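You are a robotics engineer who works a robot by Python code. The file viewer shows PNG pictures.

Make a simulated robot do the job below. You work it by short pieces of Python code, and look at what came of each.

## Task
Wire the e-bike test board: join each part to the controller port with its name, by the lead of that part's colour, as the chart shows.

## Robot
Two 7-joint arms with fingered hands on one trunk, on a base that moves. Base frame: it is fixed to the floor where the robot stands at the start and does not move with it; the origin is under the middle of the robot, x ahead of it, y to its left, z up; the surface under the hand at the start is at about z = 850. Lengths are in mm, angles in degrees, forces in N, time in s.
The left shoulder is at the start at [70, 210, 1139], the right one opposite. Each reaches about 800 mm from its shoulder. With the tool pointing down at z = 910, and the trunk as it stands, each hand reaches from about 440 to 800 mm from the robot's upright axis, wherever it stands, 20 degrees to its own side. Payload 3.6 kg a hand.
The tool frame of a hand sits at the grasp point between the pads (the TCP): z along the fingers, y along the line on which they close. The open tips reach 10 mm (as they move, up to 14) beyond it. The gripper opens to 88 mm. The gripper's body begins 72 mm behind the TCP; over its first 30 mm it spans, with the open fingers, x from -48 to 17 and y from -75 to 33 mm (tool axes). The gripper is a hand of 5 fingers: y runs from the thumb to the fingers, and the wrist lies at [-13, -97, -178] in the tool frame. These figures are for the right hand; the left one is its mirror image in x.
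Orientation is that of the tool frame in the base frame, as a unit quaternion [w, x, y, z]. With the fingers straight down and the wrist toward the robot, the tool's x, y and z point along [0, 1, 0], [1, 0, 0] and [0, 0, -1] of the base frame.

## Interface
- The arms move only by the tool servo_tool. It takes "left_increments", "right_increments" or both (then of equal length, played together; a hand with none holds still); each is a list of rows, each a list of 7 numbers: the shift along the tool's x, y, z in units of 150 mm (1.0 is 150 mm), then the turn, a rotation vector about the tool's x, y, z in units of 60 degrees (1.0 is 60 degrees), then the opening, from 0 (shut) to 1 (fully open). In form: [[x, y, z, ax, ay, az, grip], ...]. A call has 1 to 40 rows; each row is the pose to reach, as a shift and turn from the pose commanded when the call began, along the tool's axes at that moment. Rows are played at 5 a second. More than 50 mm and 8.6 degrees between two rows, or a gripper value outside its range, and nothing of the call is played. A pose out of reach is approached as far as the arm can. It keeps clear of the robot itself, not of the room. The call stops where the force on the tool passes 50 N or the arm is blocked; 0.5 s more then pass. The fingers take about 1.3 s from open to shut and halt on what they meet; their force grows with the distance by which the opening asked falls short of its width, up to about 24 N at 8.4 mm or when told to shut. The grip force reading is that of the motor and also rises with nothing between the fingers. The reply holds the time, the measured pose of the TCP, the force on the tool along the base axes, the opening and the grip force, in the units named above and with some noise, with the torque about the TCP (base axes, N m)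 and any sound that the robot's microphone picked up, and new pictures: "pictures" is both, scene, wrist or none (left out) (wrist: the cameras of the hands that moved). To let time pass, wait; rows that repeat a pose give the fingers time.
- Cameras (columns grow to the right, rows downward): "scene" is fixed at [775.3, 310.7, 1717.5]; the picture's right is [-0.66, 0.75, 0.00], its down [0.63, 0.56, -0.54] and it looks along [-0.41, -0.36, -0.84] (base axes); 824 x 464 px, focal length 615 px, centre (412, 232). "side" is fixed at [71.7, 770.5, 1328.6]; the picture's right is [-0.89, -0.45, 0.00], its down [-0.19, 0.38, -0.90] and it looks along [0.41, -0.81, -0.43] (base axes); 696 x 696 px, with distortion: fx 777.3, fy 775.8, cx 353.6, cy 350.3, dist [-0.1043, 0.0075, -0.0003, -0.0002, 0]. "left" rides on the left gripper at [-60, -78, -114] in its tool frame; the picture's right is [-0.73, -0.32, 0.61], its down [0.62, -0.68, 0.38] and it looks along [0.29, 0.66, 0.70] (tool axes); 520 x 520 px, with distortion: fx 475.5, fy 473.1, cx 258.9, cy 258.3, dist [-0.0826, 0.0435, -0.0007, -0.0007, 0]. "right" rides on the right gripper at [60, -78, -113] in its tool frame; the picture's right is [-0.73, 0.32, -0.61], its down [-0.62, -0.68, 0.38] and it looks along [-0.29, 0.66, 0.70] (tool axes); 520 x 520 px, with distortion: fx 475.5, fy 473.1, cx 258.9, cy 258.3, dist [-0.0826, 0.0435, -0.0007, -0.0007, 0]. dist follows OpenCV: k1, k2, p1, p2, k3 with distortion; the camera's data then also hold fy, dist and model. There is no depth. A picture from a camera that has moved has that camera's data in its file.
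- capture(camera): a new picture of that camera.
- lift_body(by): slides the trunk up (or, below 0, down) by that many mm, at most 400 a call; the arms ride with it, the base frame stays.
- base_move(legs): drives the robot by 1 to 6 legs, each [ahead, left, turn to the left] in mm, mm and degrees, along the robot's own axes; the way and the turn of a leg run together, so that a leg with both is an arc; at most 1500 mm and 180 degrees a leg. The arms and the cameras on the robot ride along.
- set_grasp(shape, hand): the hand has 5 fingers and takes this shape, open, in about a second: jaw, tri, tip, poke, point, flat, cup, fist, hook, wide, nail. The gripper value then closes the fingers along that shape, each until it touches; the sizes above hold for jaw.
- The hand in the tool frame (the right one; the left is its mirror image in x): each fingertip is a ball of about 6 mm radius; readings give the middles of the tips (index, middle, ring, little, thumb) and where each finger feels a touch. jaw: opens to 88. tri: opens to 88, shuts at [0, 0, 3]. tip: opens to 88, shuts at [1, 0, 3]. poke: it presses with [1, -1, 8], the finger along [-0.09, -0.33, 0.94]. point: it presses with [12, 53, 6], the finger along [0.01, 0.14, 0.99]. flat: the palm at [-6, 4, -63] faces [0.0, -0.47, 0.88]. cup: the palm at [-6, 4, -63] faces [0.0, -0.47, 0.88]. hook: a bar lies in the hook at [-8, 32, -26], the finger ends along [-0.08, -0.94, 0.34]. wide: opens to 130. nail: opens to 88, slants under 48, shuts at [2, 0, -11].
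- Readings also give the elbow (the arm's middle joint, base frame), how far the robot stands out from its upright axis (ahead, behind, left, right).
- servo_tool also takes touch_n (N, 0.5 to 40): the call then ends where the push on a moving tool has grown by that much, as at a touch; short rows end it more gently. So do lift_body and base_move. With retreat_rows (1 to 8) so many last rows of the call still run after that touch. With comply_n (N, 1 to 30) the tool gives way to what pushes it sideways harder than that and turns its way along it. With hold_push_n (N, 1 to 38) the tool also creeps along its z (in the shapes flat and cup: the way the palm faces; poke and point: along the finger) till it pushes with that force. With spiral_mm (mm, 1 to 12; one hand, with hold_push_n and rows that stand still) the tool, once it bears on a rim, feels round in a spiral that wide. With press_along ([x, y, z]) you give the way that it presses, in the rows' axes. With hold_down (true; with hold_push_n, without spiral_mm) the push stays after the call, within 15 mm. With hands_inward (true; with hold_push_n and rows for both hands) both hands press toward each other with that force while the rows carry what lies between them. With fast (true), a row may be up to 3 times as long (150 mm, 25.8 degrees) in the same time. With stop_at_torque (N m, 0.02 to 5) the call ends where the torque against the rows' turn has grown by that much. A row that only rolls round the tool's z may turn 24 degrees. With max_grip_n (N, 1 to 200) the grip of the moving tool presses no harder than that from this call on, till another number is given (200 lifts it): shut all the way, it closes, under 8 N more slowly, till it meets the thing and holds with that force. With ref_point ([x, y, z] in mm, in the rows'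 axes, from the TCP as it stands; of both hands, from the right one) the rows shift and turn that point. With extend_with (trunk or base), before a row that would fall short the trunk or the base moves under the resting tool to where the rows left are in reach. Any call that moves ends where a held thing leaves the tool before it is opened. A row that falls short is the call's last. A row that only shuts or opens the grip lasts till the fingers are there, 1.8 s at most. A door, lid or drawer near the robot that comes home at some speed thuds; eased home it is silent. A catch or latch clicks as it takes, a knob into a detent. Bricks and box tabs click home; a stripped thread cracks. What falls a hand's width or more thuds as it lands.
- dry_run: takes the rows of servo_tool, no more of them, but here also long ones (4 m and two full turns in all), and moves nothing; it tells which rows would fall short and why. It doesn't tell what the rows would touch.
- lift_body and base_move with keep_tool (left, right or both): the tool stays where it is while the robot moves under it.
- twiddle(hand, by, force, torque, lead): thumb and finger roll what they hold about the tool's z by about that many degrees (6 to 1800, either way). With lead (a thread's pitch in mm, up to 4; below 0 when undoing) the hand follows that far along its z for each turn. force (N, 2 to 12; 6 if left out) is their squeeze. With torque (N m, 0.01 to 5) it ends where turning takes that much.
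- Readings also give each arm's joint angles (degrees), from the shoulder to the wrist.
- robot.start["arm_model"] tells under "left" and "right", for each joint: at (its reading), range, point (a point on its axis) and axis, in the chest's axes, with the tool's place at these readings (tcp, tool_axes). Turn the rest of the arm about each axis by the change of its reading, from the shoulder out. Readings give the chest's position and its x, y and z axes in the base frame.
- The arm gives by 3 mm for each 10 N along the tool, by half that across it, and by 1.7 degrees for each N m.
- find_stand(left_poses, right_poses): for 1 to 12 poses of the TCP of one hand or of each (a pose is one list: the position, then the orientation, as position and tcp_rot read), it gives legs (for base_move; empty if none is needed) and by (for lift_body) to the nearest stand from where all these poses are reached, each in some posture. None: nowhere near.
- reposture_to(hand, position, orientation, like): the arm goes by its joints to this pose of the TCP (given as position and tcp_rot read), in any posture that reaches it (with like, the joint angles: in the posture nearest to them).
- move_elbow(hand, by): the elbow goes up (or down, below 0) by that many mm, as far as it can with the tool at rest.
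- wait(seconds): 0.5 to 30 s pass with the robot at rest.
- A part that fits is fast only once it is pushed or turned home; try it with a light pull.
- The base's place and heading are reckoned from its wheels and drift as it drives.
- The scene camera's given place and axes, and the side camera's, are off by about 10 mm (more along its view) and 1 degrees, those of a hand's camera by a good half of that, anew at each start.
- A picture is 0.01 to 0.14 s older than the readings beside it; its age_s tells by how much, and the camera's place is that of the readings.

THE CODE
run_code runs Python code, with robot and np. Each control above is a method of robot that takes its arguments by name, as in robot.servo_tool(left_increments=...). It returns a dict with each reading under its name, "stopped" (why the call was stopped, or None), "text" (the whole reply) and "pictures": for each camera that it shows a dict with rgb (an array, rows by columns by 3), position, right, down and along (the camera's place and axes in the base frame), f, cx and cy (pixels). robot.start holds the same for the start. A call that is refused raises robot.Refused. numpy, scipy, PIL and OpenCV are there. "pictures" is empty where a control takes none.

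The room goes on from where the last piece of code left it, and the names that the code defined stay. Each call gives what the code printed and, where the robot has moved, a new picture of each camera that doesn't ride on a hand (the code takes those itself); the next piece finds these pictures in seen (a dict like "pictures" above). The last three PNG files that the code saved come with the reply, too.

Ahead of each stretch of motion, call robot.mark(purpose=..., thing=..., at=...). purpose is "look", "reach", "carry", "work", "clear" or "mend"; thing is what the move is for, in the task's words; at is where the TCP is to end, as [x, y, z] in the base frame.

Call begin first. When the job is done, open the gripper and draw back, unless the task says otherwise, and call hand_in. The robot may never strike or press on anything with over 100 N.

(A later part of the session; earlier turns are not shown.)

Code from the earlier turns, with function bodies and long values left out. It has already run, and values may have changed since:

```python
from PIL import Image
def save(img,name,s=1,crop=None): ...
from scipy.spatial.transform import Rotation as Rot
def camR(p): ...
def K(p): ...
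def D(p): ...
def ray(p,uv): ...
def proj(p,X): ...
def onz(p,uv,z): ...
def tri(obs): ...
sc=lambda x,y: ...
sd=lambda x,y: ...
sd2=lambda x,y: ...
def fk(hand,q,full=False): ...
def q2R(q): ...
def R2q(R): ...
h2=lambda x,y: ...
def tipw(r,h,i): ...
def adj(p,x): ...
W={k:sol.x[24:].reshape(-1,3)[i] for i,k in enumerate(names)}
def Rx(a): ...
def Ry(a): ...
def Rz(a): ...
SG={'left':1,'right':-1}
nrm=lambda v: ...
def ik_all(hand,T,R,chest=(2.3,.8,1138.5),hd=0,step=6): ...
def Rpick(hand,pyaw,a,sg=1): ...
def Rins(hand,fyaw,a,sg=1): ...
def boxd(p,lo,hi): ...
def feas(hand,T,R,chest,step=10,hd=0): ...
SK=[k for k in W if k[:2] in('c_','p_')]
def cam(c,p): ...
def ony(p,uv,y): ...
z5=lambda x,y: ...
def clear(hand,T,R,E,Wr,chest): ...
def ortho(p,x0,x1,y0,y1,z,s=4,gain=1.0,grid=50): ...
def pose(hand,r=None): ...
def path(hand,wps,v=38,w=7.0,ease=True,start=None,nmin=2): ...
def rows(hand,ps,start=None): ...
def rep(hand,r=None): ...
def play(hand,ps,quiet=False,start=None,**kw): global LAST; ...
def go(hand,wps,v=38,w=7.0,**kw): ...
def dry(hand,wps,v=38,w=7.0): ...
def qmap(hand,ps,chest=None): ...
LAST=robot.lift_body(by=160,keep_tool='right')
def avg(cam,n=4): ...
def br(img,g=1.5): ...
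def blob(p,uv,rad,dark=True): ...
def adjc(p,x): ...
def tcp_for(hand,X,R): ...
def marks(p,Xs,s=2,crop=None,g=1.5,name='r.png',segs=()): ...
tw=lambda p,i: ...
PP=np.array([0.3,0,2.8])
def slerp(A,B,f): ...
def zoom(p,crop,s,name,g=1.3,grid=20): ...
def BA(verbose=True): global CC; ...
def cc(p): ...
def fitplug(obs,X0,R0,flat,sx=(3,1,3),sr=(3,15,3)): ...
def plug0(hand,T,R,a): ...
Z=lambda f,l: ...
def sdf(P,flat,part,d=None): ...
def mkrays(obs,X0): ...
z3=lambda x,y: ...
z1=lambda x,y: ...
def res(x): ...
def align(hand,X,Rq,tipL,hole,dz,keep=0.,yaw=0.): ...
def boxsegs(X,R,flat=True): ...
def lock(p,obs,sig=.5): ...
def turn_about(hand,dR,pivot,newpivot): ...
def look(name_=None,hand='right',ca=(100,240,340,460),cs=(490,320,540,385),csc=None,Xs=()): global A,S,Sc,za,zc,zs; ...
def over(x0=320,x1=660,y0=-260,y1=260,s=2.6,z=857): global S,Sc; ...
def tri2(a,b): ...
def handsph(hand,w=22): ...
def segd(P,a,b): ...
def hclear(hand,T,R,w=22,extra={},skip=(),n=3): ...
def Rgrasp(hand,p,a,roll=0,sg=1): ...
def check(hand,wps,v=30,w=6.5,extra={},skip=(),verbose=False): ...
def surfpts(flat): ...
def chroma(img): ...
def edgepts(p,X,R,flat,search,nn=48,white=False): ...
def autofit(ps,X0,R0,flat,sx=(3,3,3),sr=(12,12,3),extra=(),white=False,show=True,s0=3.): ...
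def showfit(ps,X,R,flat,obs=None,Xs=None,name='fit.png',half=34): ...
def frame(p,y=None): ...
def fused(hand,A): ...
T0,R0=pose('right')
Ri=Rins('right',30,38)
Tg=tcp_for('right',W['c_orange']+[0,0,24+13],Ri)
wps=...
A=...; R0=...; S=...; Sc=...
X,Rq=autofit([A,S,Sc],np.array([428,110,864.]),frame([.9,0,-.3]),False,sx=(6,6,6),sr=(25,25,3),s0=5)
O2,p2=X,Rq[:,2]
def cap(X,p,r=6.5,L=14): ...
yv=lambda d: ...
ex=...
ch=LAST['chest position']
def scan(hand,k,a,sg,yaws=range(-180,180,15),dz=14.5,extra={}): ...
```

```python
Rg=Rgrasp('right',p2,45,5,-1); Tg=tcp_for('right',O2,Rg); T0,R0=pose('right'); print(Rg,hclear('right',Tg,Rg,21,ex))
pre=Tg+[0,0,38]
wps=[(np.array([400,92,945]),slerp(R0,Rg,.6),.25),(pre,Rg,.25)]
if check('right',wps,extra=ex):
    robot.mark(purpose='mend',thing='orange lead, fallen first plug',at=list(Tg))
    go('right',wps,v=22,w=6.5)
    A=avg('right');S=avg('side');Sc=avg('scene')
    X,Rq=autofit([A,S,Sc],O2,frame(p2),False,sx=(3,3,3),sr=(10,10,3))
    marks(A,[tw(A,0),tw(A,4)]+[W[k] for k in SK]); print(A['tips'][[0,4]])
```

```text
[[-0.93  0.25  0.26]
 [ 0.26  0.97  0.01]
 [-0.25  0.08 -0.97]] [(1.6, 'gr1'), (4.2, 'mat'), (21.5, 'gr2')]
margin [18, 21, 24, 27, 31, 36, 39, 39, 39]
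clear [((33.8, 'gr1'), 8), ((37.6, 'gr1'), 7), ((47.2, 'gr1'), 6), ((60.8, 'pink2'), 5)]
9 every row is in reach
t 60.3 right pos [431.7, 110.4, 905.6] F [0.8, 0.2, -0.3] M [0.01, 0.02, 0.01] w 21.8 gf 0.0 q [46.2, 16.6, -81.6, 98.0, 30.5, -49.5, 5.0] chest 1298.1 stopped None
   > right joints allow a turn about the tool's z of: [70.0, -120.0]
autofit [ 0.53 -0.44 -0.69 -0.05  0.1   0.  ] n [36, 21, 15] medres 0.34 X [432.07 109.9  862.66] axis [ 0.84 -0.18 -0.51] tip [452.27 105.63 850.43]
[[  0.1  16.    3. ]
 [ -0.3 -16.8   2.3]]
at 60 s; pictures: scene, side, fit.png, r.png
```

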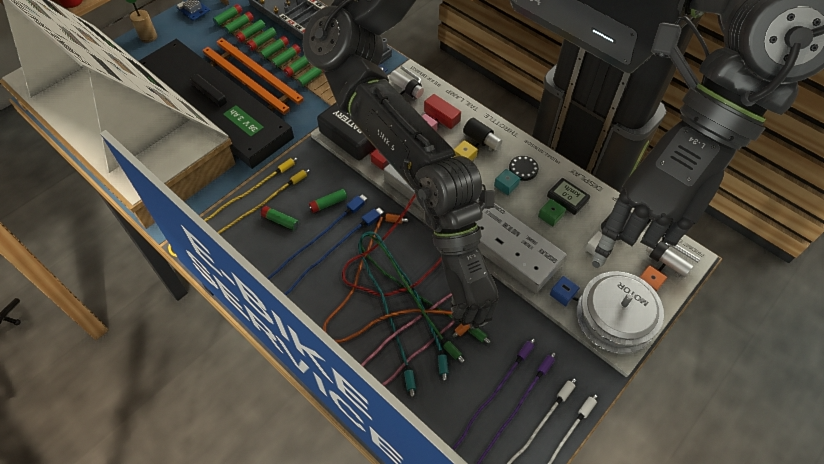

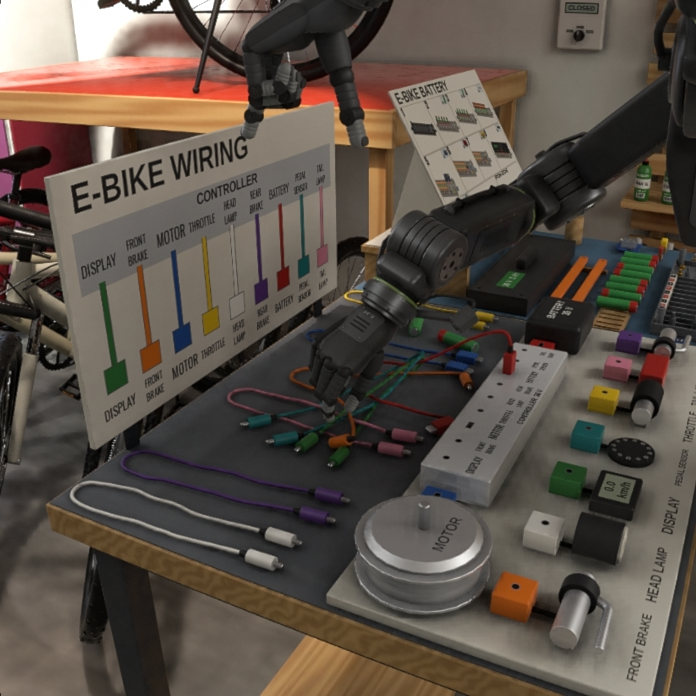

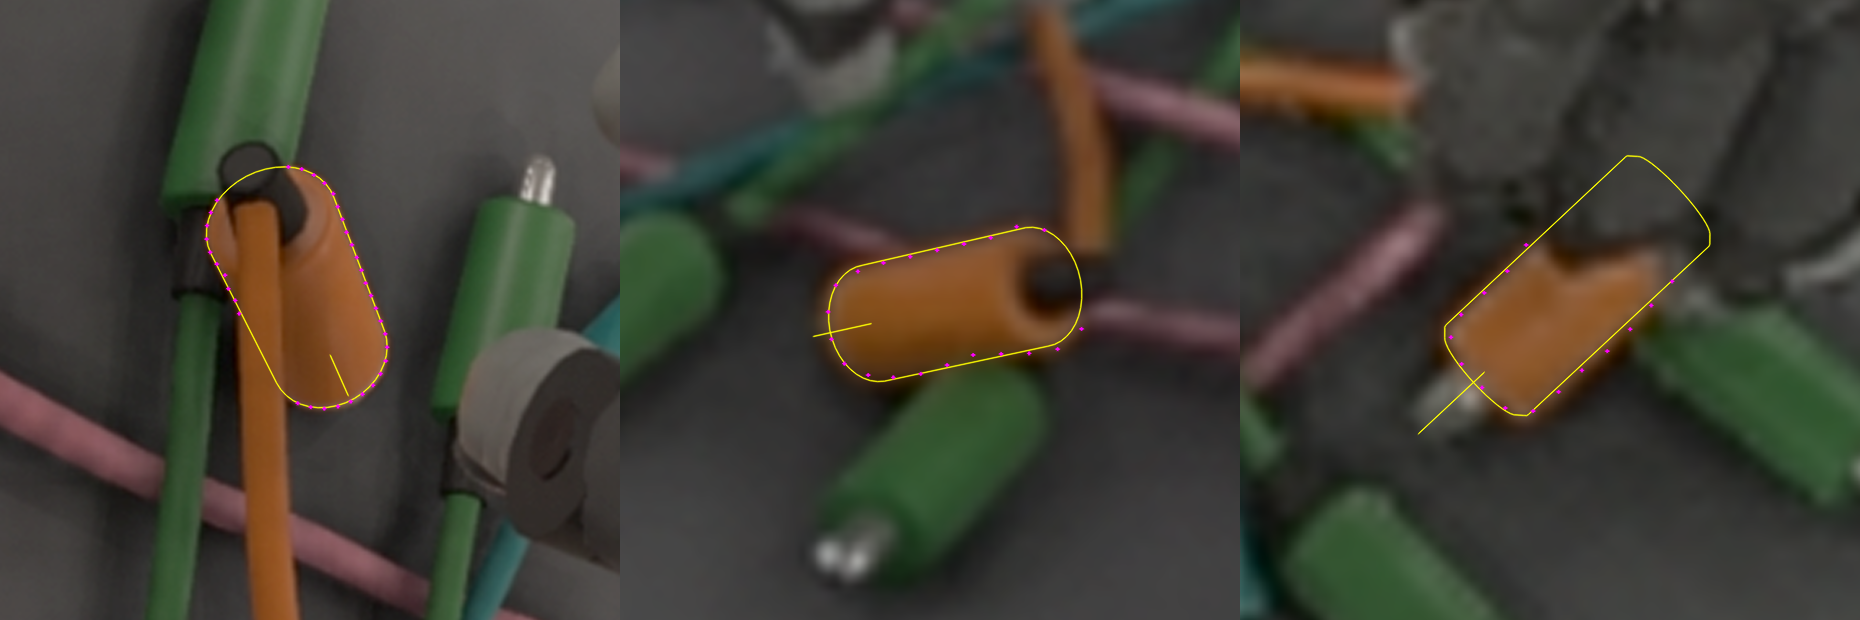

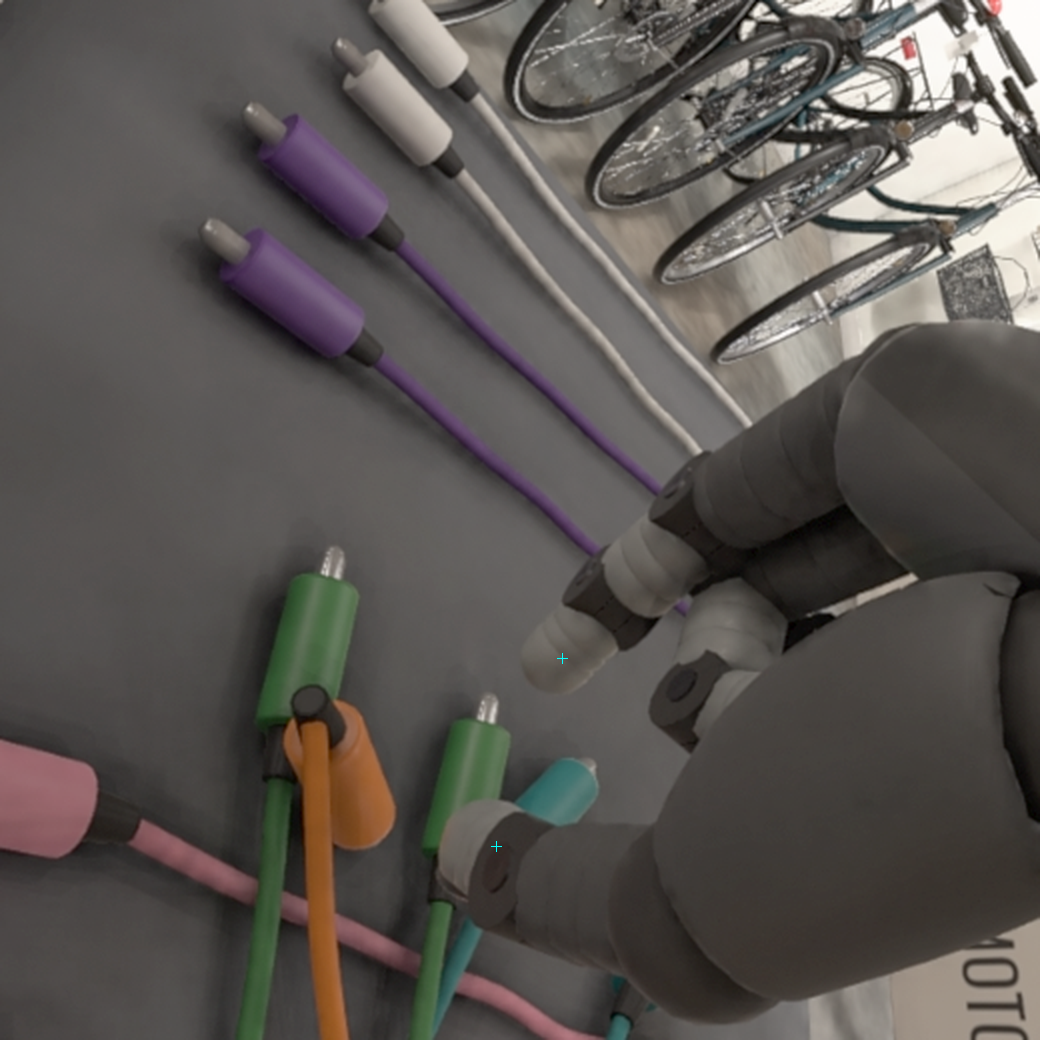

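```python
O2,p2=X,Rq[:,2]
Rg=Rgrasp('right',p2,40,5,-1); Tg=tcp_for('right',O2+p2*3.5,Rg)+Rg[:,1]*1.5; print(hclear('right',Tg,Rg,21,ex))
st0=fused('right',A)
ps=path('right',[(Tg+[11,-2,16],Rg,.25),(Tg+[7,-1,4],Rg,.25),(Tg,Rg,.25)],v=7,w=3,start=st0)
play('right',ps,start=st0)
A=avg('right');S=avg('side');Sc=avg('scene')
X,Rq=autofit([A,S],O2,frame(p2),False,sx=(4,4,4),sr=(15,15,3),s0=4)
print(A['R'].T@(X-A['T']),A['R'].T@Rq[:,2])
_=marks(A,[tw(A,0),tw(A,4)],3,(120,220,420,520))
```

```text
[(2.4, 'mat'), (3.1, 'gr1'), (18.9, 'gr2')]
t 62.4 right pos [436.2, 110.0, 865.4] F [0.8, -0.4, 0.1] M [-0.03, 0.01, 0.0] w 21.8 gf 0.1 q [45.3, 15.2, -83.0, 88.9, 38.1, -42.4, -0.7] chest 1298.1 stopped None
   > right joints allow a turn about the tool's z of: [80.0, -110.0]
autofit [  1.34  -1.92  -5.49  -3.46 -17.37   0.  ] n [40, 21] medres 0.3 X [426.38 109.14 864.31] axis [ 0.96 -0.14 -0.23] tip [449.49 105.72 858.82]
[ 9.31 -3.35 -0.69] [-0.92  0.08  0.39]
at 62 s; pictures: scene, side, fit.png, r.png
```

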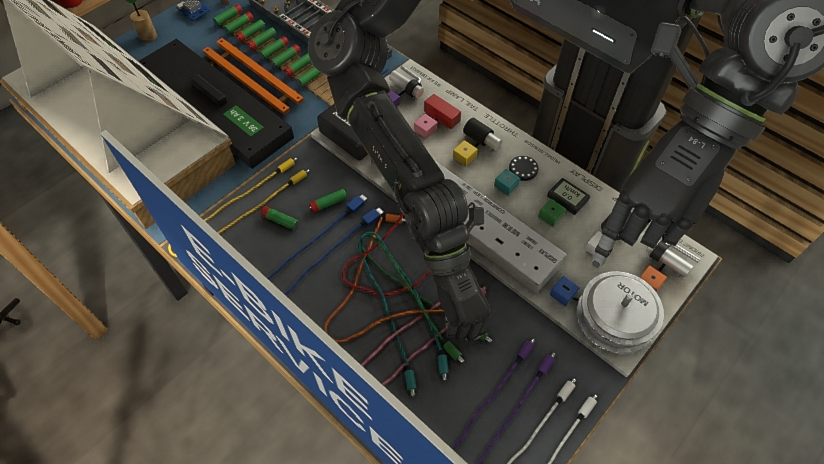

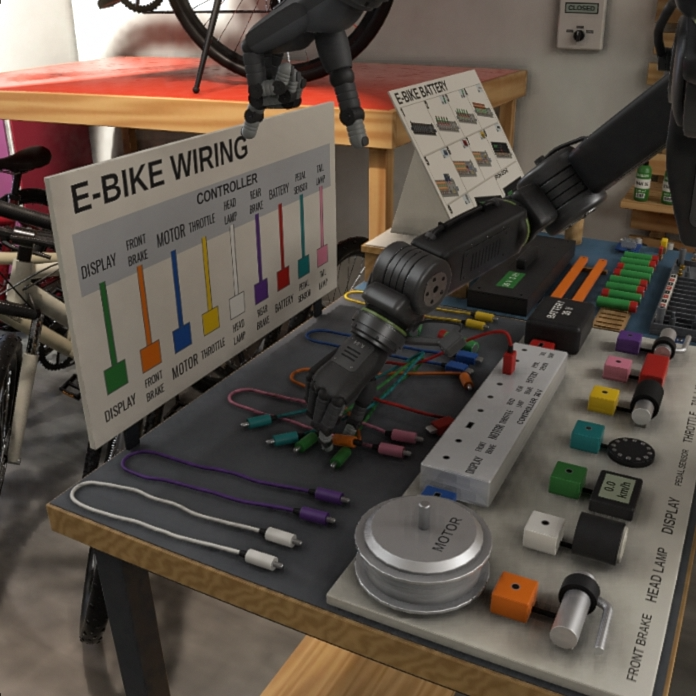

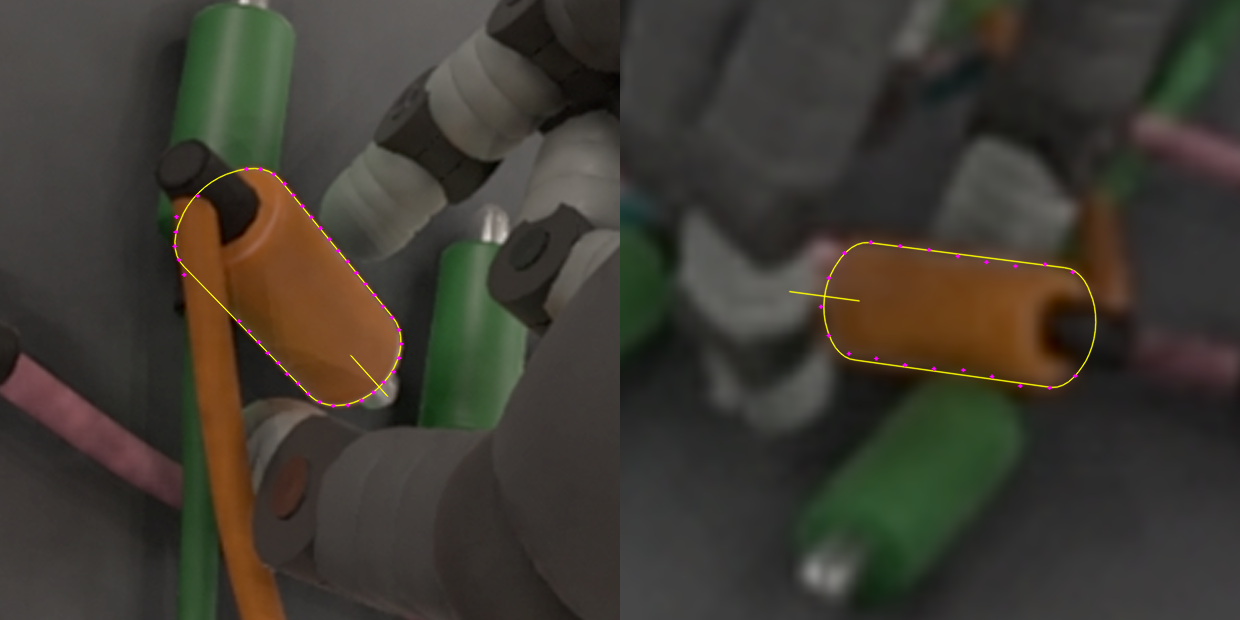

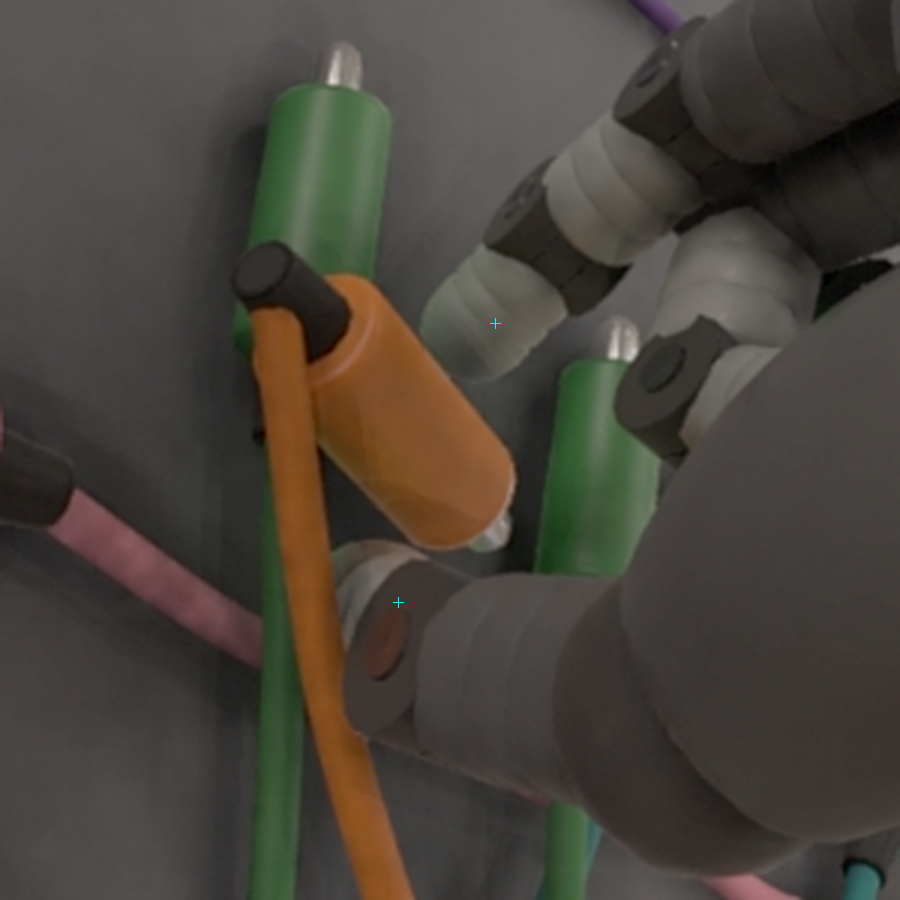

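```python
T0,R0=fused('right',A); piv=T0+R0@PP; yax=R0[:,1]
dR=Rot.from_rotvec(yax*np.radians(20)).as_matrix(); print(dR@R0[:,2])
tgt=X+Rq[:,2]*5.5+yax*2.7; print(piv,tgt)
R1=dR@R0; T1=tcp_for('right',tgt,R1); print(hclear('right',T1,R1,21,ex))
ps=path('right',[(T1,R1,.25)],v=3,w=6,start=(T0,R0))
play('right',ps+[(T1,R1,0),(T1,R1,0)],start=(T0,R0),max_grip_n=7)
A=avg('right');S=avg('side');Sc=avg('scene')
X,Rq=autofit([A,S],X,Rq,False,sx=(4,4,4),sr=(15,15,3),s0=4)
print(A['R'].T@(X-A['T']),A['R'].T@Rq[:,2],A['tips'][[0,4]])
```

```text
[-0.16  0.12 -0.98]
[435.95 109.94 861.89] [432.35 110.96 863.25]
[(1.2, 'gr1'), (4.8, 'mat'), (18.0, 'gr2')]
t 65.1 right pos [434.8, 112.3, 863.7] F [0.3, -0.5, 0.1] M [0.02, 0.03, -0.03] w 8.9 gf 6.9 q [49.9, 13.4, -82.6, 76.7, 76.8, -41.5, -21.2] chest 1297.6 stopped None
   > left_mean force: [-0.08, 0.05, -0.14]
   > right_mean force: [-0.09, -0.19, -0.01]
   > right_touch: [[0.7, 6.4, 4.2], -, -, -, [2.5, -6.4, 3.1]]
   > right joints allow a turn about the tool's z of: [80.0, -60.0]
autofit [ 2.21  1.85 -5.06 -6.12 21.06 -0.  ] n [30, 17] medres 0.31 X [421.29 111.81 863.37] axis [ 0.83 -0.01 -0.56] tip [441.19 111.59 849.95]
[12.75 -3.79  2.43] [-0.9   0.15  0.41] [[ 0.7  9.   3.2]
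 [ 0.2 -9.5  1.9]]
at 65 s; pictures: scene, side, fit.png
```

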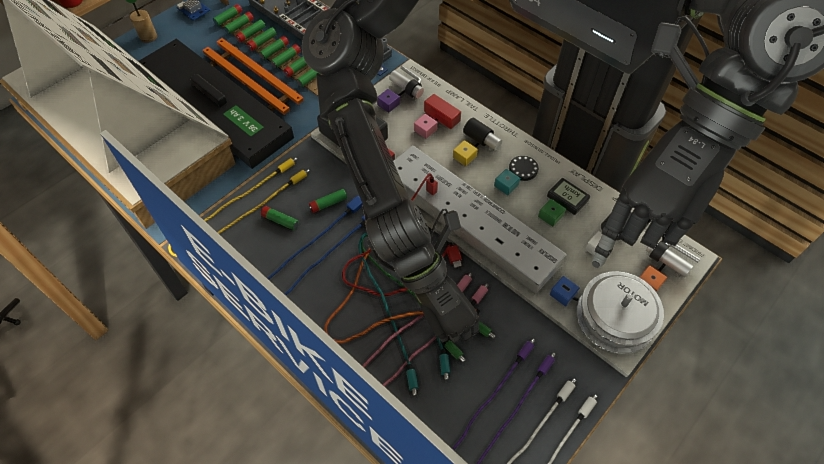

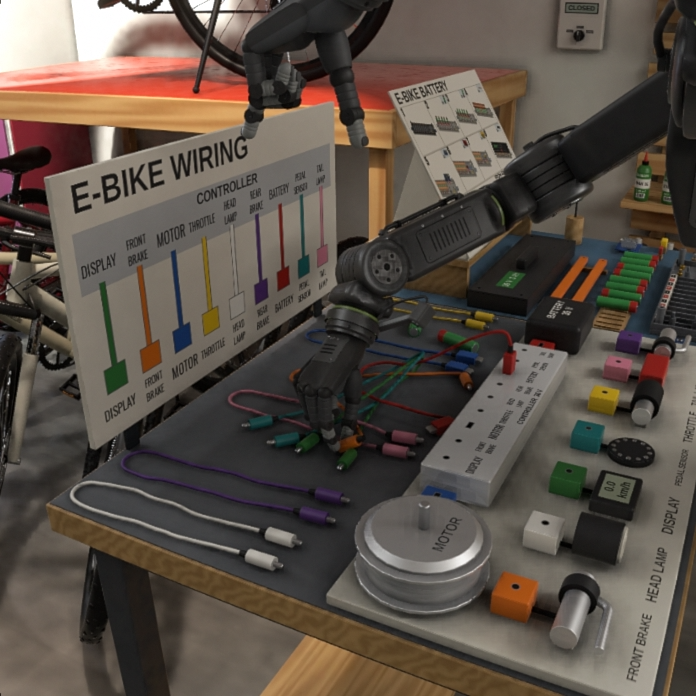

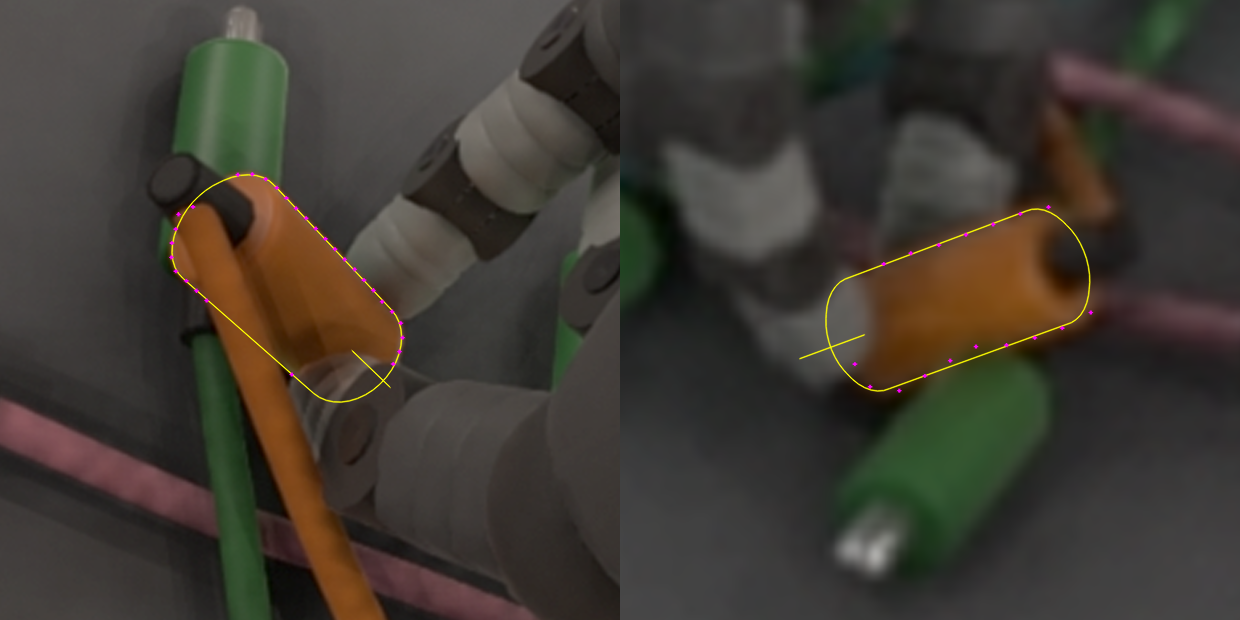

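```python
LAST=robot.wait(seconds=.5); rep('right')
A=avg('right');S=avg('side');Sc=avg('scene')
X,Rq=autofit([A,S],X,Rq,False,sx=(4,4,4),sr=(15,15,3),s0=4)
print(A['R'].T@(X-A['T']),A['R'].T@Rq[:,2],A['tips'][[0,4]])
_=marks(A,[tw(A,0),tw(A,4)],3,(120,220,420,520))
```

```text
t 66.0 right pos [434.8, 112.4, 863.8] F [0.9, 1.0, 0.9] M [0.02, -0.03, 0.01] w 7.5 gf 6.7 q [49.9, 13.4, -82.6, 76.7, 76.8, -41.5, -21.2] chest 1297.6 stopped None
   > left_mean force: [0.15, -0.07, -0.16]
   > right_mean force: [0.02, 0.2, 0.56]
   > right_touch: [[0.4, 6.0, 5.2], -, -, -, [2.1, -6.0, 4.1]]
autofit [ 0.08 -0.25 -0.38 -1.31  0.55  0.  ] n [31, 18] medres 0.36 X [420.93 111.57 863.5 ] axis [ 0.82  0.01 -0.57] tip [440.72 111.92 849.93]
[13.03 -4.21  2.42] [-0.89  0.17  0.42] [[ 0.9  9.3  4.2]
 [ 0.2 -9.5  1.9]]
at 66 s; pictures: scene, side, fit.png, r.png
```

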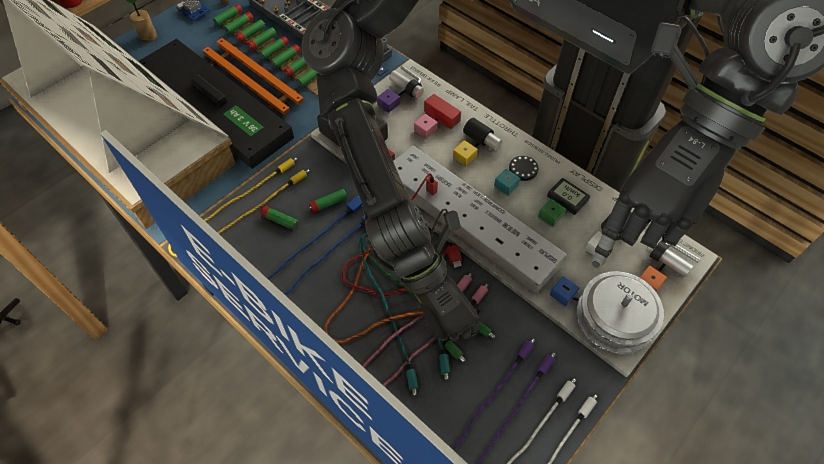

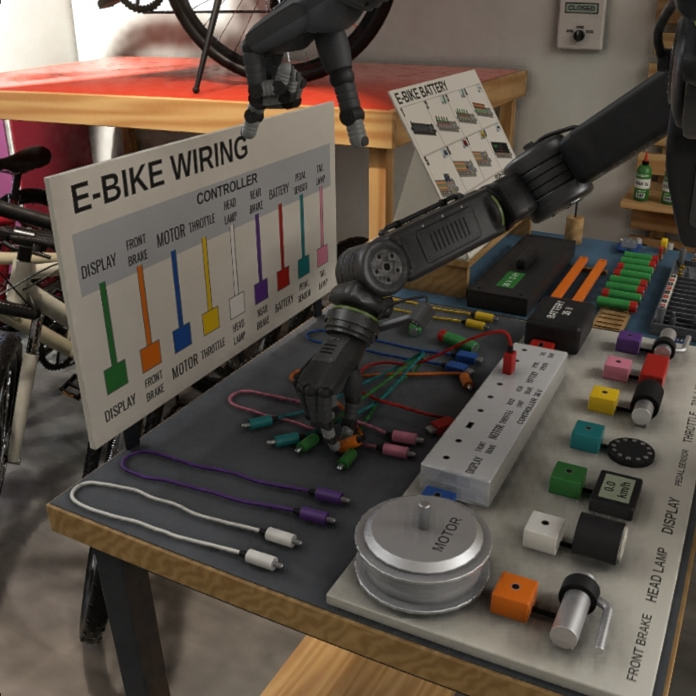

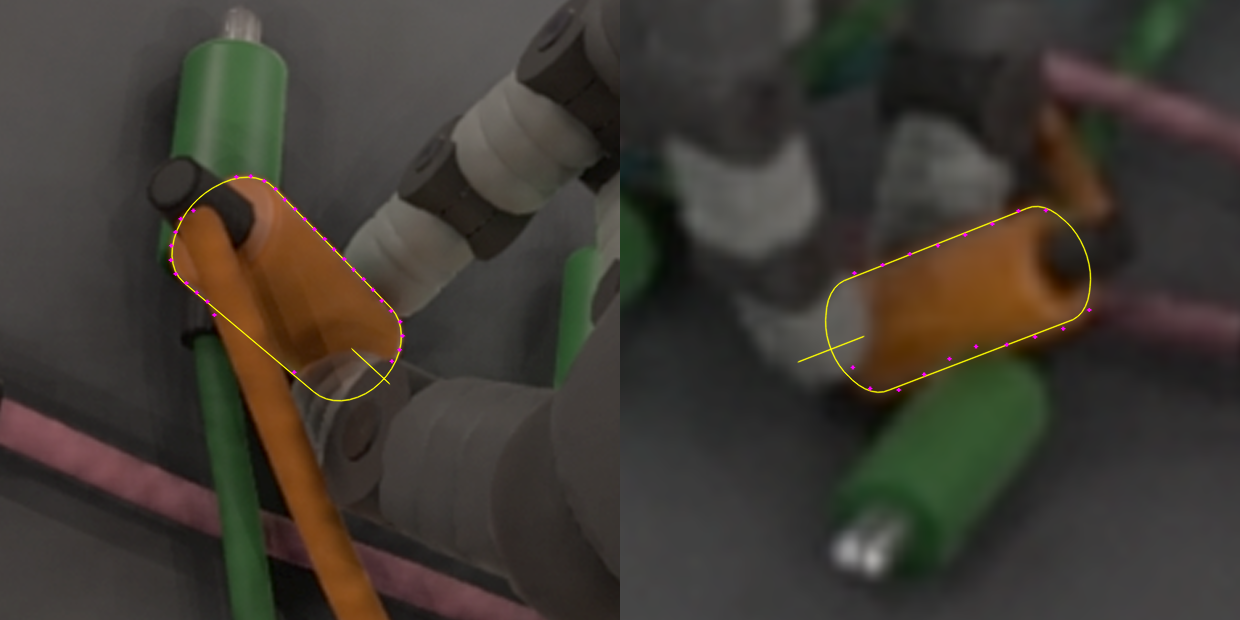

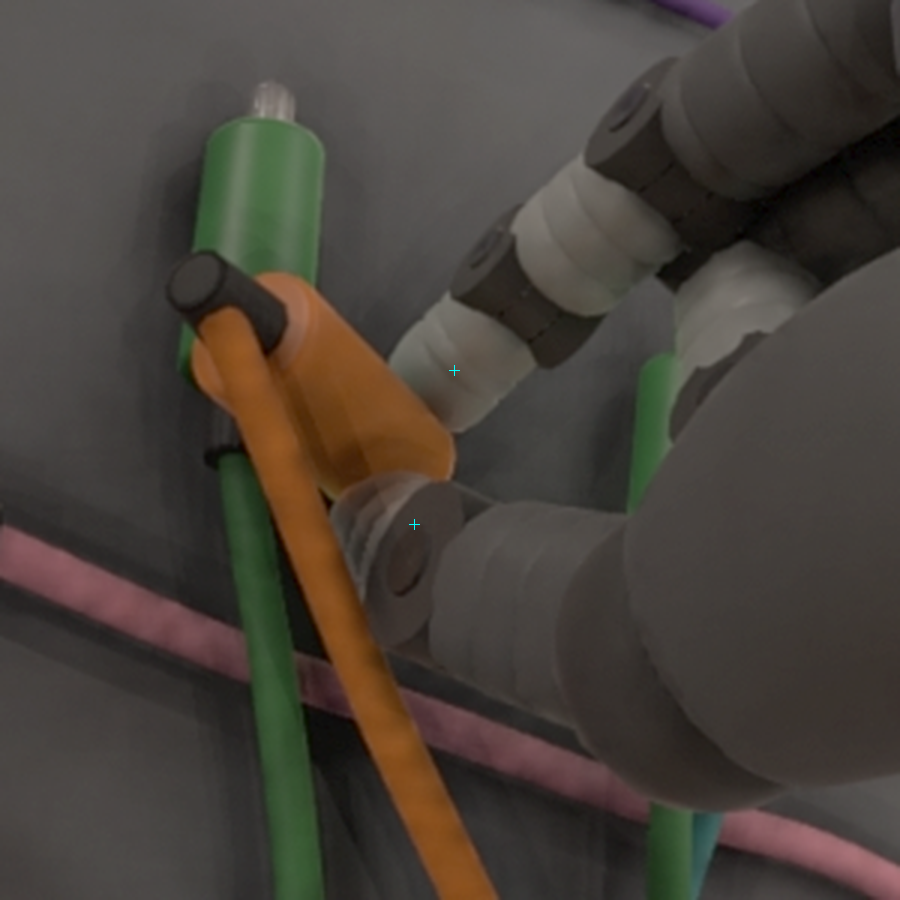

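```python
T0,R0=fused('right',A)
Fn=frame(yv(52)); Fo=frame(Rq[:,2]); dR=Fn@Fo.T; Xn=np.array([383,158,857.5])
T1=Xn+dR@(T0-X); R1=dR@R0; print(T1,R1,hclear('right',T1,R1,12,ex))
wps=[(T0+[-2,2,20],slerp(R0,R1,.15),0),((T0+T1)/2+[-8,0,22],slerp(R0,R1,.6),0),(T1+[0,0,9],R1,0),(T1,R1,0)]
if check('right',wps,v=12,w=6,extra=ex):
    robot.mark(purpose='mend',thing='orange lead, first plug: lay it flat to grip anew',at=list(T1))
    go('right',wps,v=12,w=6)
    A=avg('right');S=avg('side');Sc=avg('scene')
    X,Rq=autofit([A,S],Xn,Fn,False,sx=(5,5,5),sr=(20,20,3),s0=5)
    _=marks(A,[tw(A,0),tw(A,4)],2)
```

```text
[389.68 166.07 865.19] [[-0.74 -0.65  0.17]
 [-0.55  0.73  0.41]
 [-0.39  0.21 -0.9 ]] [(2.6, 'mat'), (13.1, 'pu1'), (15.5, 'gr1')]
margin [36, 37, 37, 37, 36, 36, 35, 35, 33, 32, 31, 30, 30]
clear [((2.6, 'mat'), 12), ((2.8, 'gr1'), 0), ((6.6, 'mat'), 11), ((10.0, 'gr1'), 1)]
13 every row is in reach
t 67.0 right pos [431.6, 112.7, 876.6] F [0.2, 0.5, -0.5] M [0.01, 0.01, 0.01] w 0.0 gf 4.1 q [50.5, 14.1, -82.0, 78.8, 78.5, -42.3, -27.2] chest 1297.5 stopped stopped in row 4 (right hand): the held thing left the tool; the commanded pose is now the measured one
   > right joints allow a turn about the tool's z of: [80.0, -60.0]
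   > stopped in row 4 (right hand): the held thing left the tool; the commanded pose is now the measured one
autofit [ -1.37  -0.49   2.53   3.13 -12.73  -0.01] n [1, 12] medres 0.91 X [384.94 159.69 858.87] axis [0.64 0.73 0.22] tip [400.35 177.31 864.16]
at 67 s; pictures: scene, side, fit.png, r.png
```

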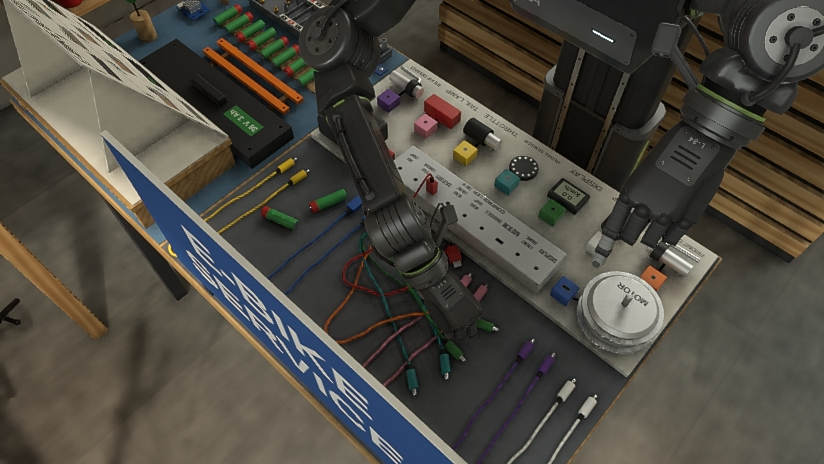

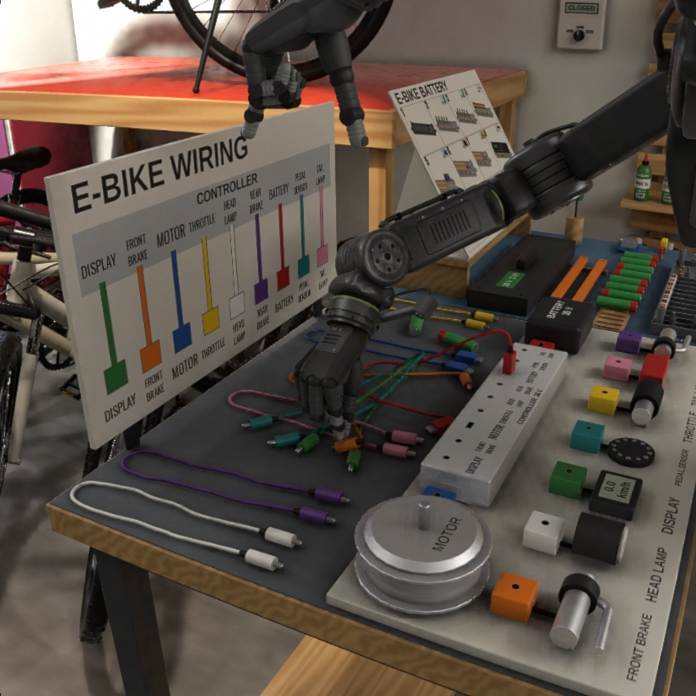

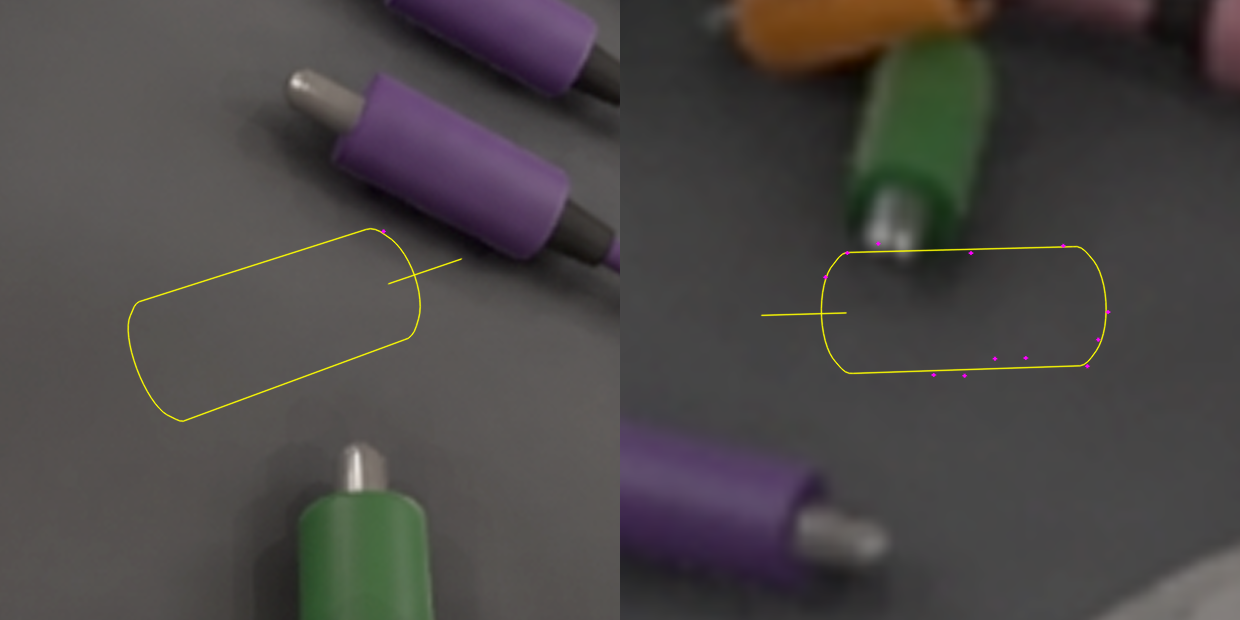

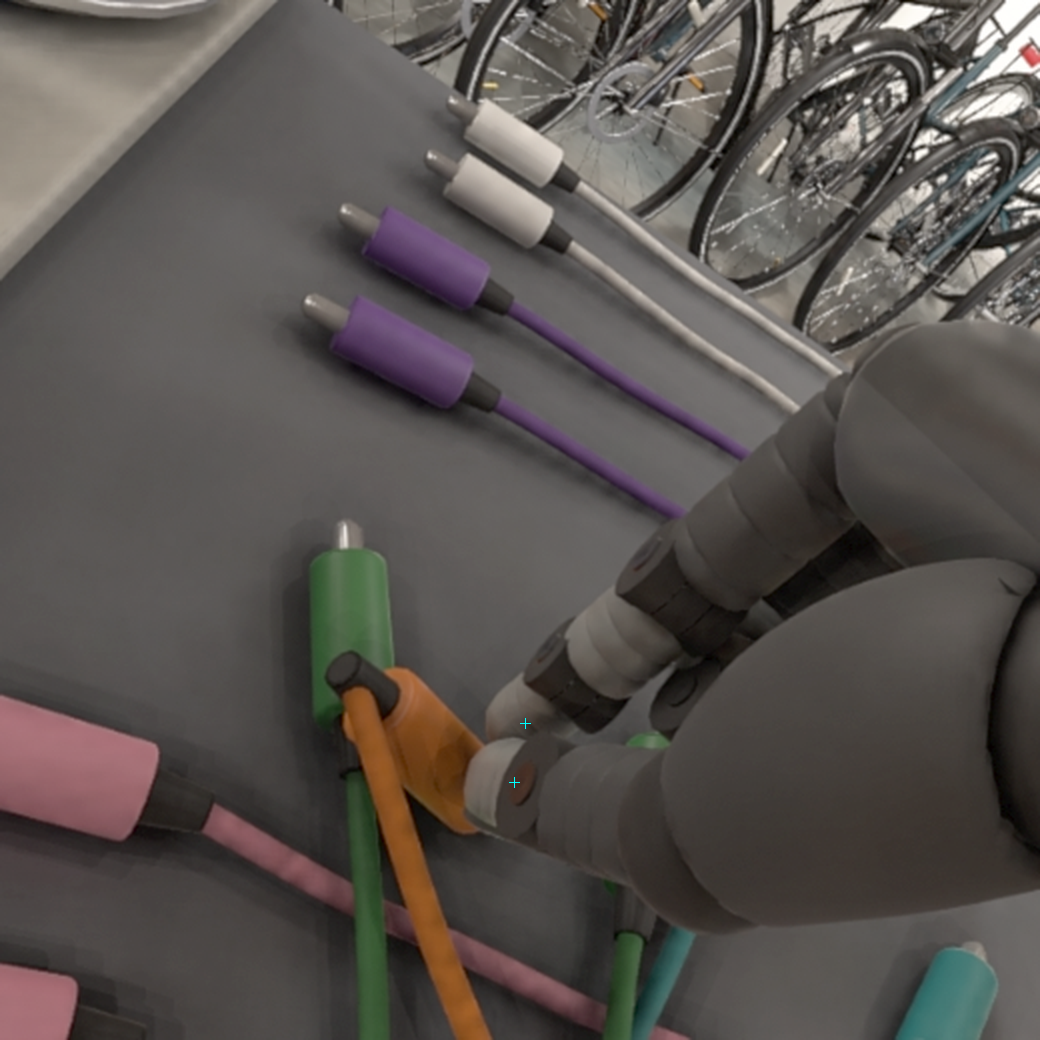

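```python
G1,Gq=autofit([A,S],np.array([412,128,856.5]),frame(yv(110)),False,sx=(5,5,5),sr=(20,20,3),s0=5)
a=np.array(Image.open('fit.png'))
X,Rq=autofit([A,S],np.array([420,106,860.]),frame([.9,-.1,-.35]),False,sx=(5,5,5),sr=(20,20,3),s0=5)
Image.fromarray(np.vstack([a,np.array(Image.open('fit.png'))])).save('fit.png')
save(ortho(cc(A),350,480,40,220,858,7,1.5,10),'a.png')
```

```text
autofit [ -4.65   1.95 -11.38  23.13  54.49  -0.01] n [21, 4] medres 0.87 X [414.06 116.64 861.15] axis [ 0.14  0.6  -0.79] tip [417.42 130.95 842.18]
autofit [-0.76 -0.58 -2.45  7.52 13.88  0.01] n [8, 14] medres 0.49 X [417.93 105.64 861.59] axis [ 0.79 -0.22 -0.57] tip [436.94 100.4  847.91]
at 67 s; pictures: fit.png, a.png
```

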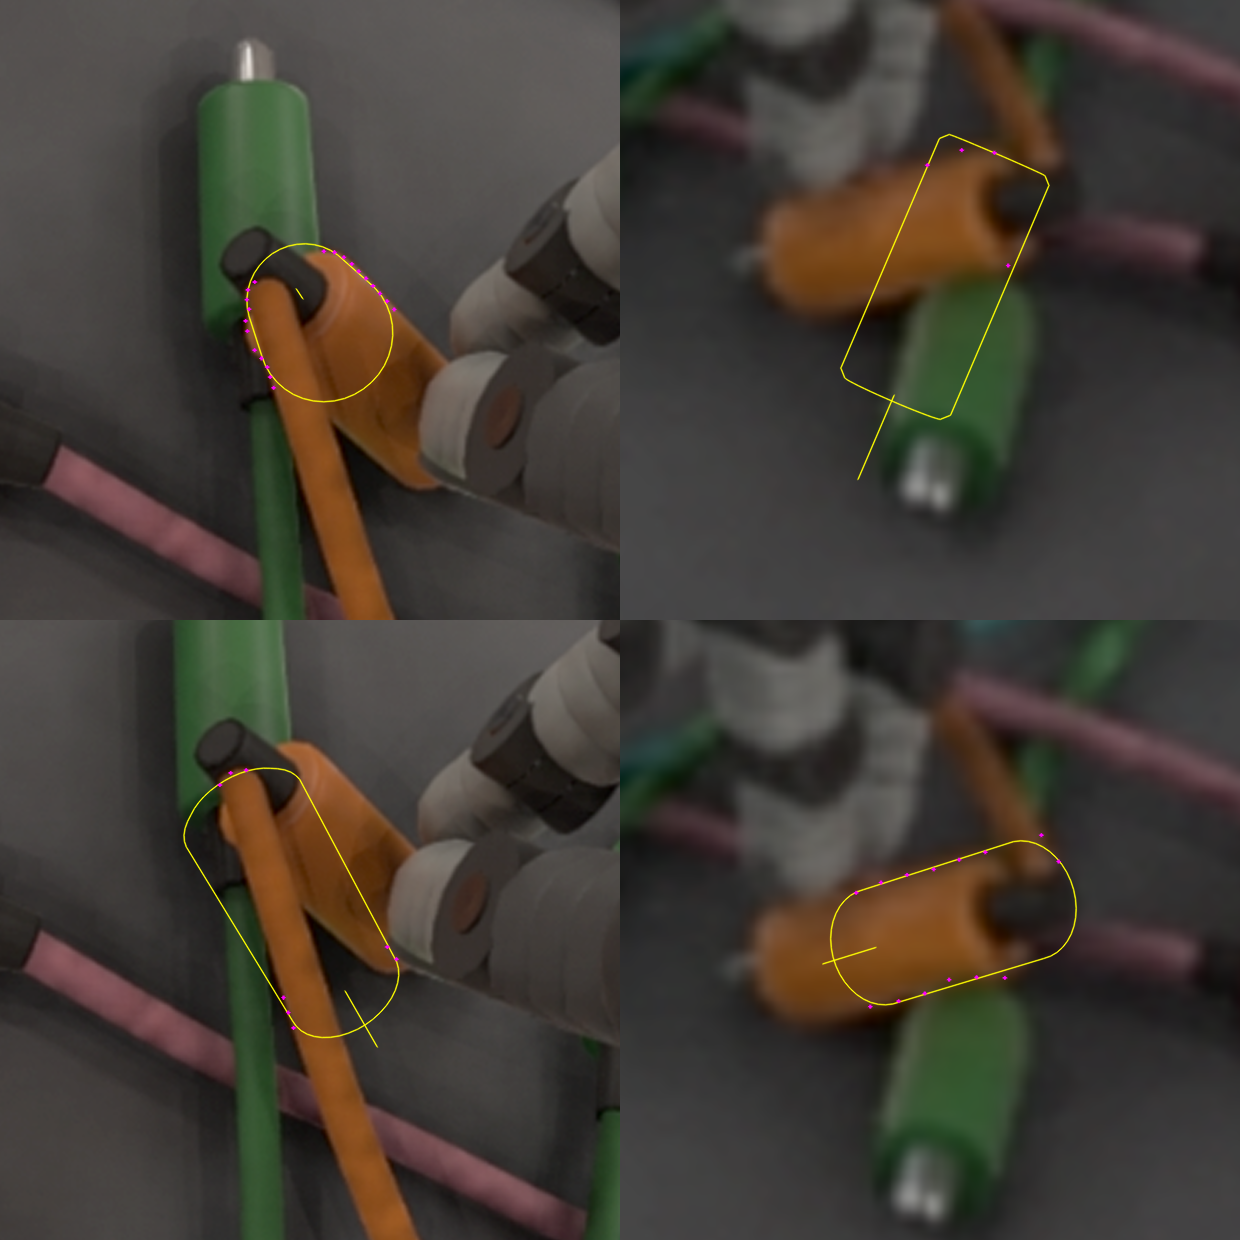

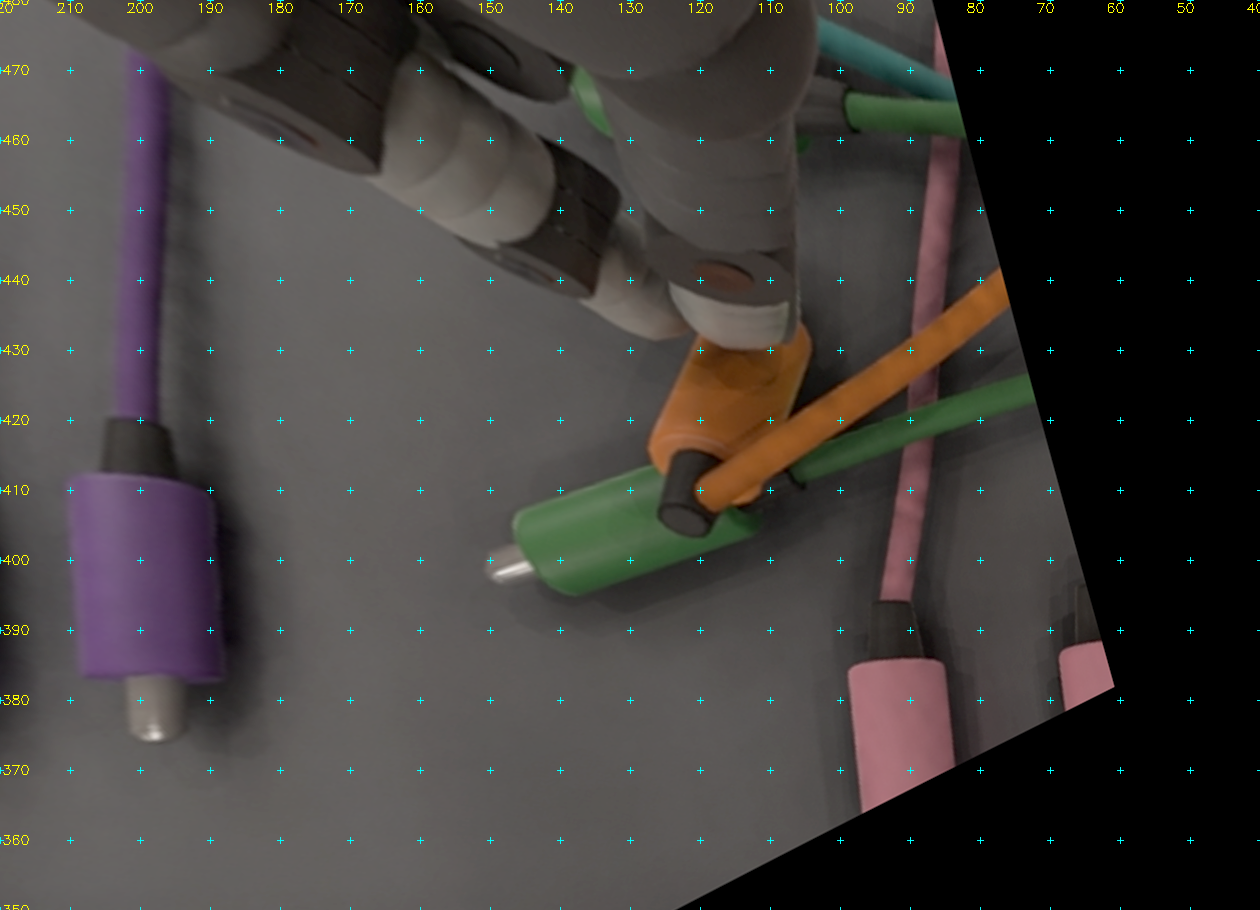

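```python
S=avg('side',8);Sc=avg('scene',8)
za=zoom(A,(140,300,300,520),5,'r.png',1.5); zs=zoom(S,(320,405,380,460),18,'sd.png',1.5); zc=zoom(Sc,(380,290,460,350),12,'s.png',1.5)
```

```text
at 67 s; pictures: r.png, sd.png, s.png
```

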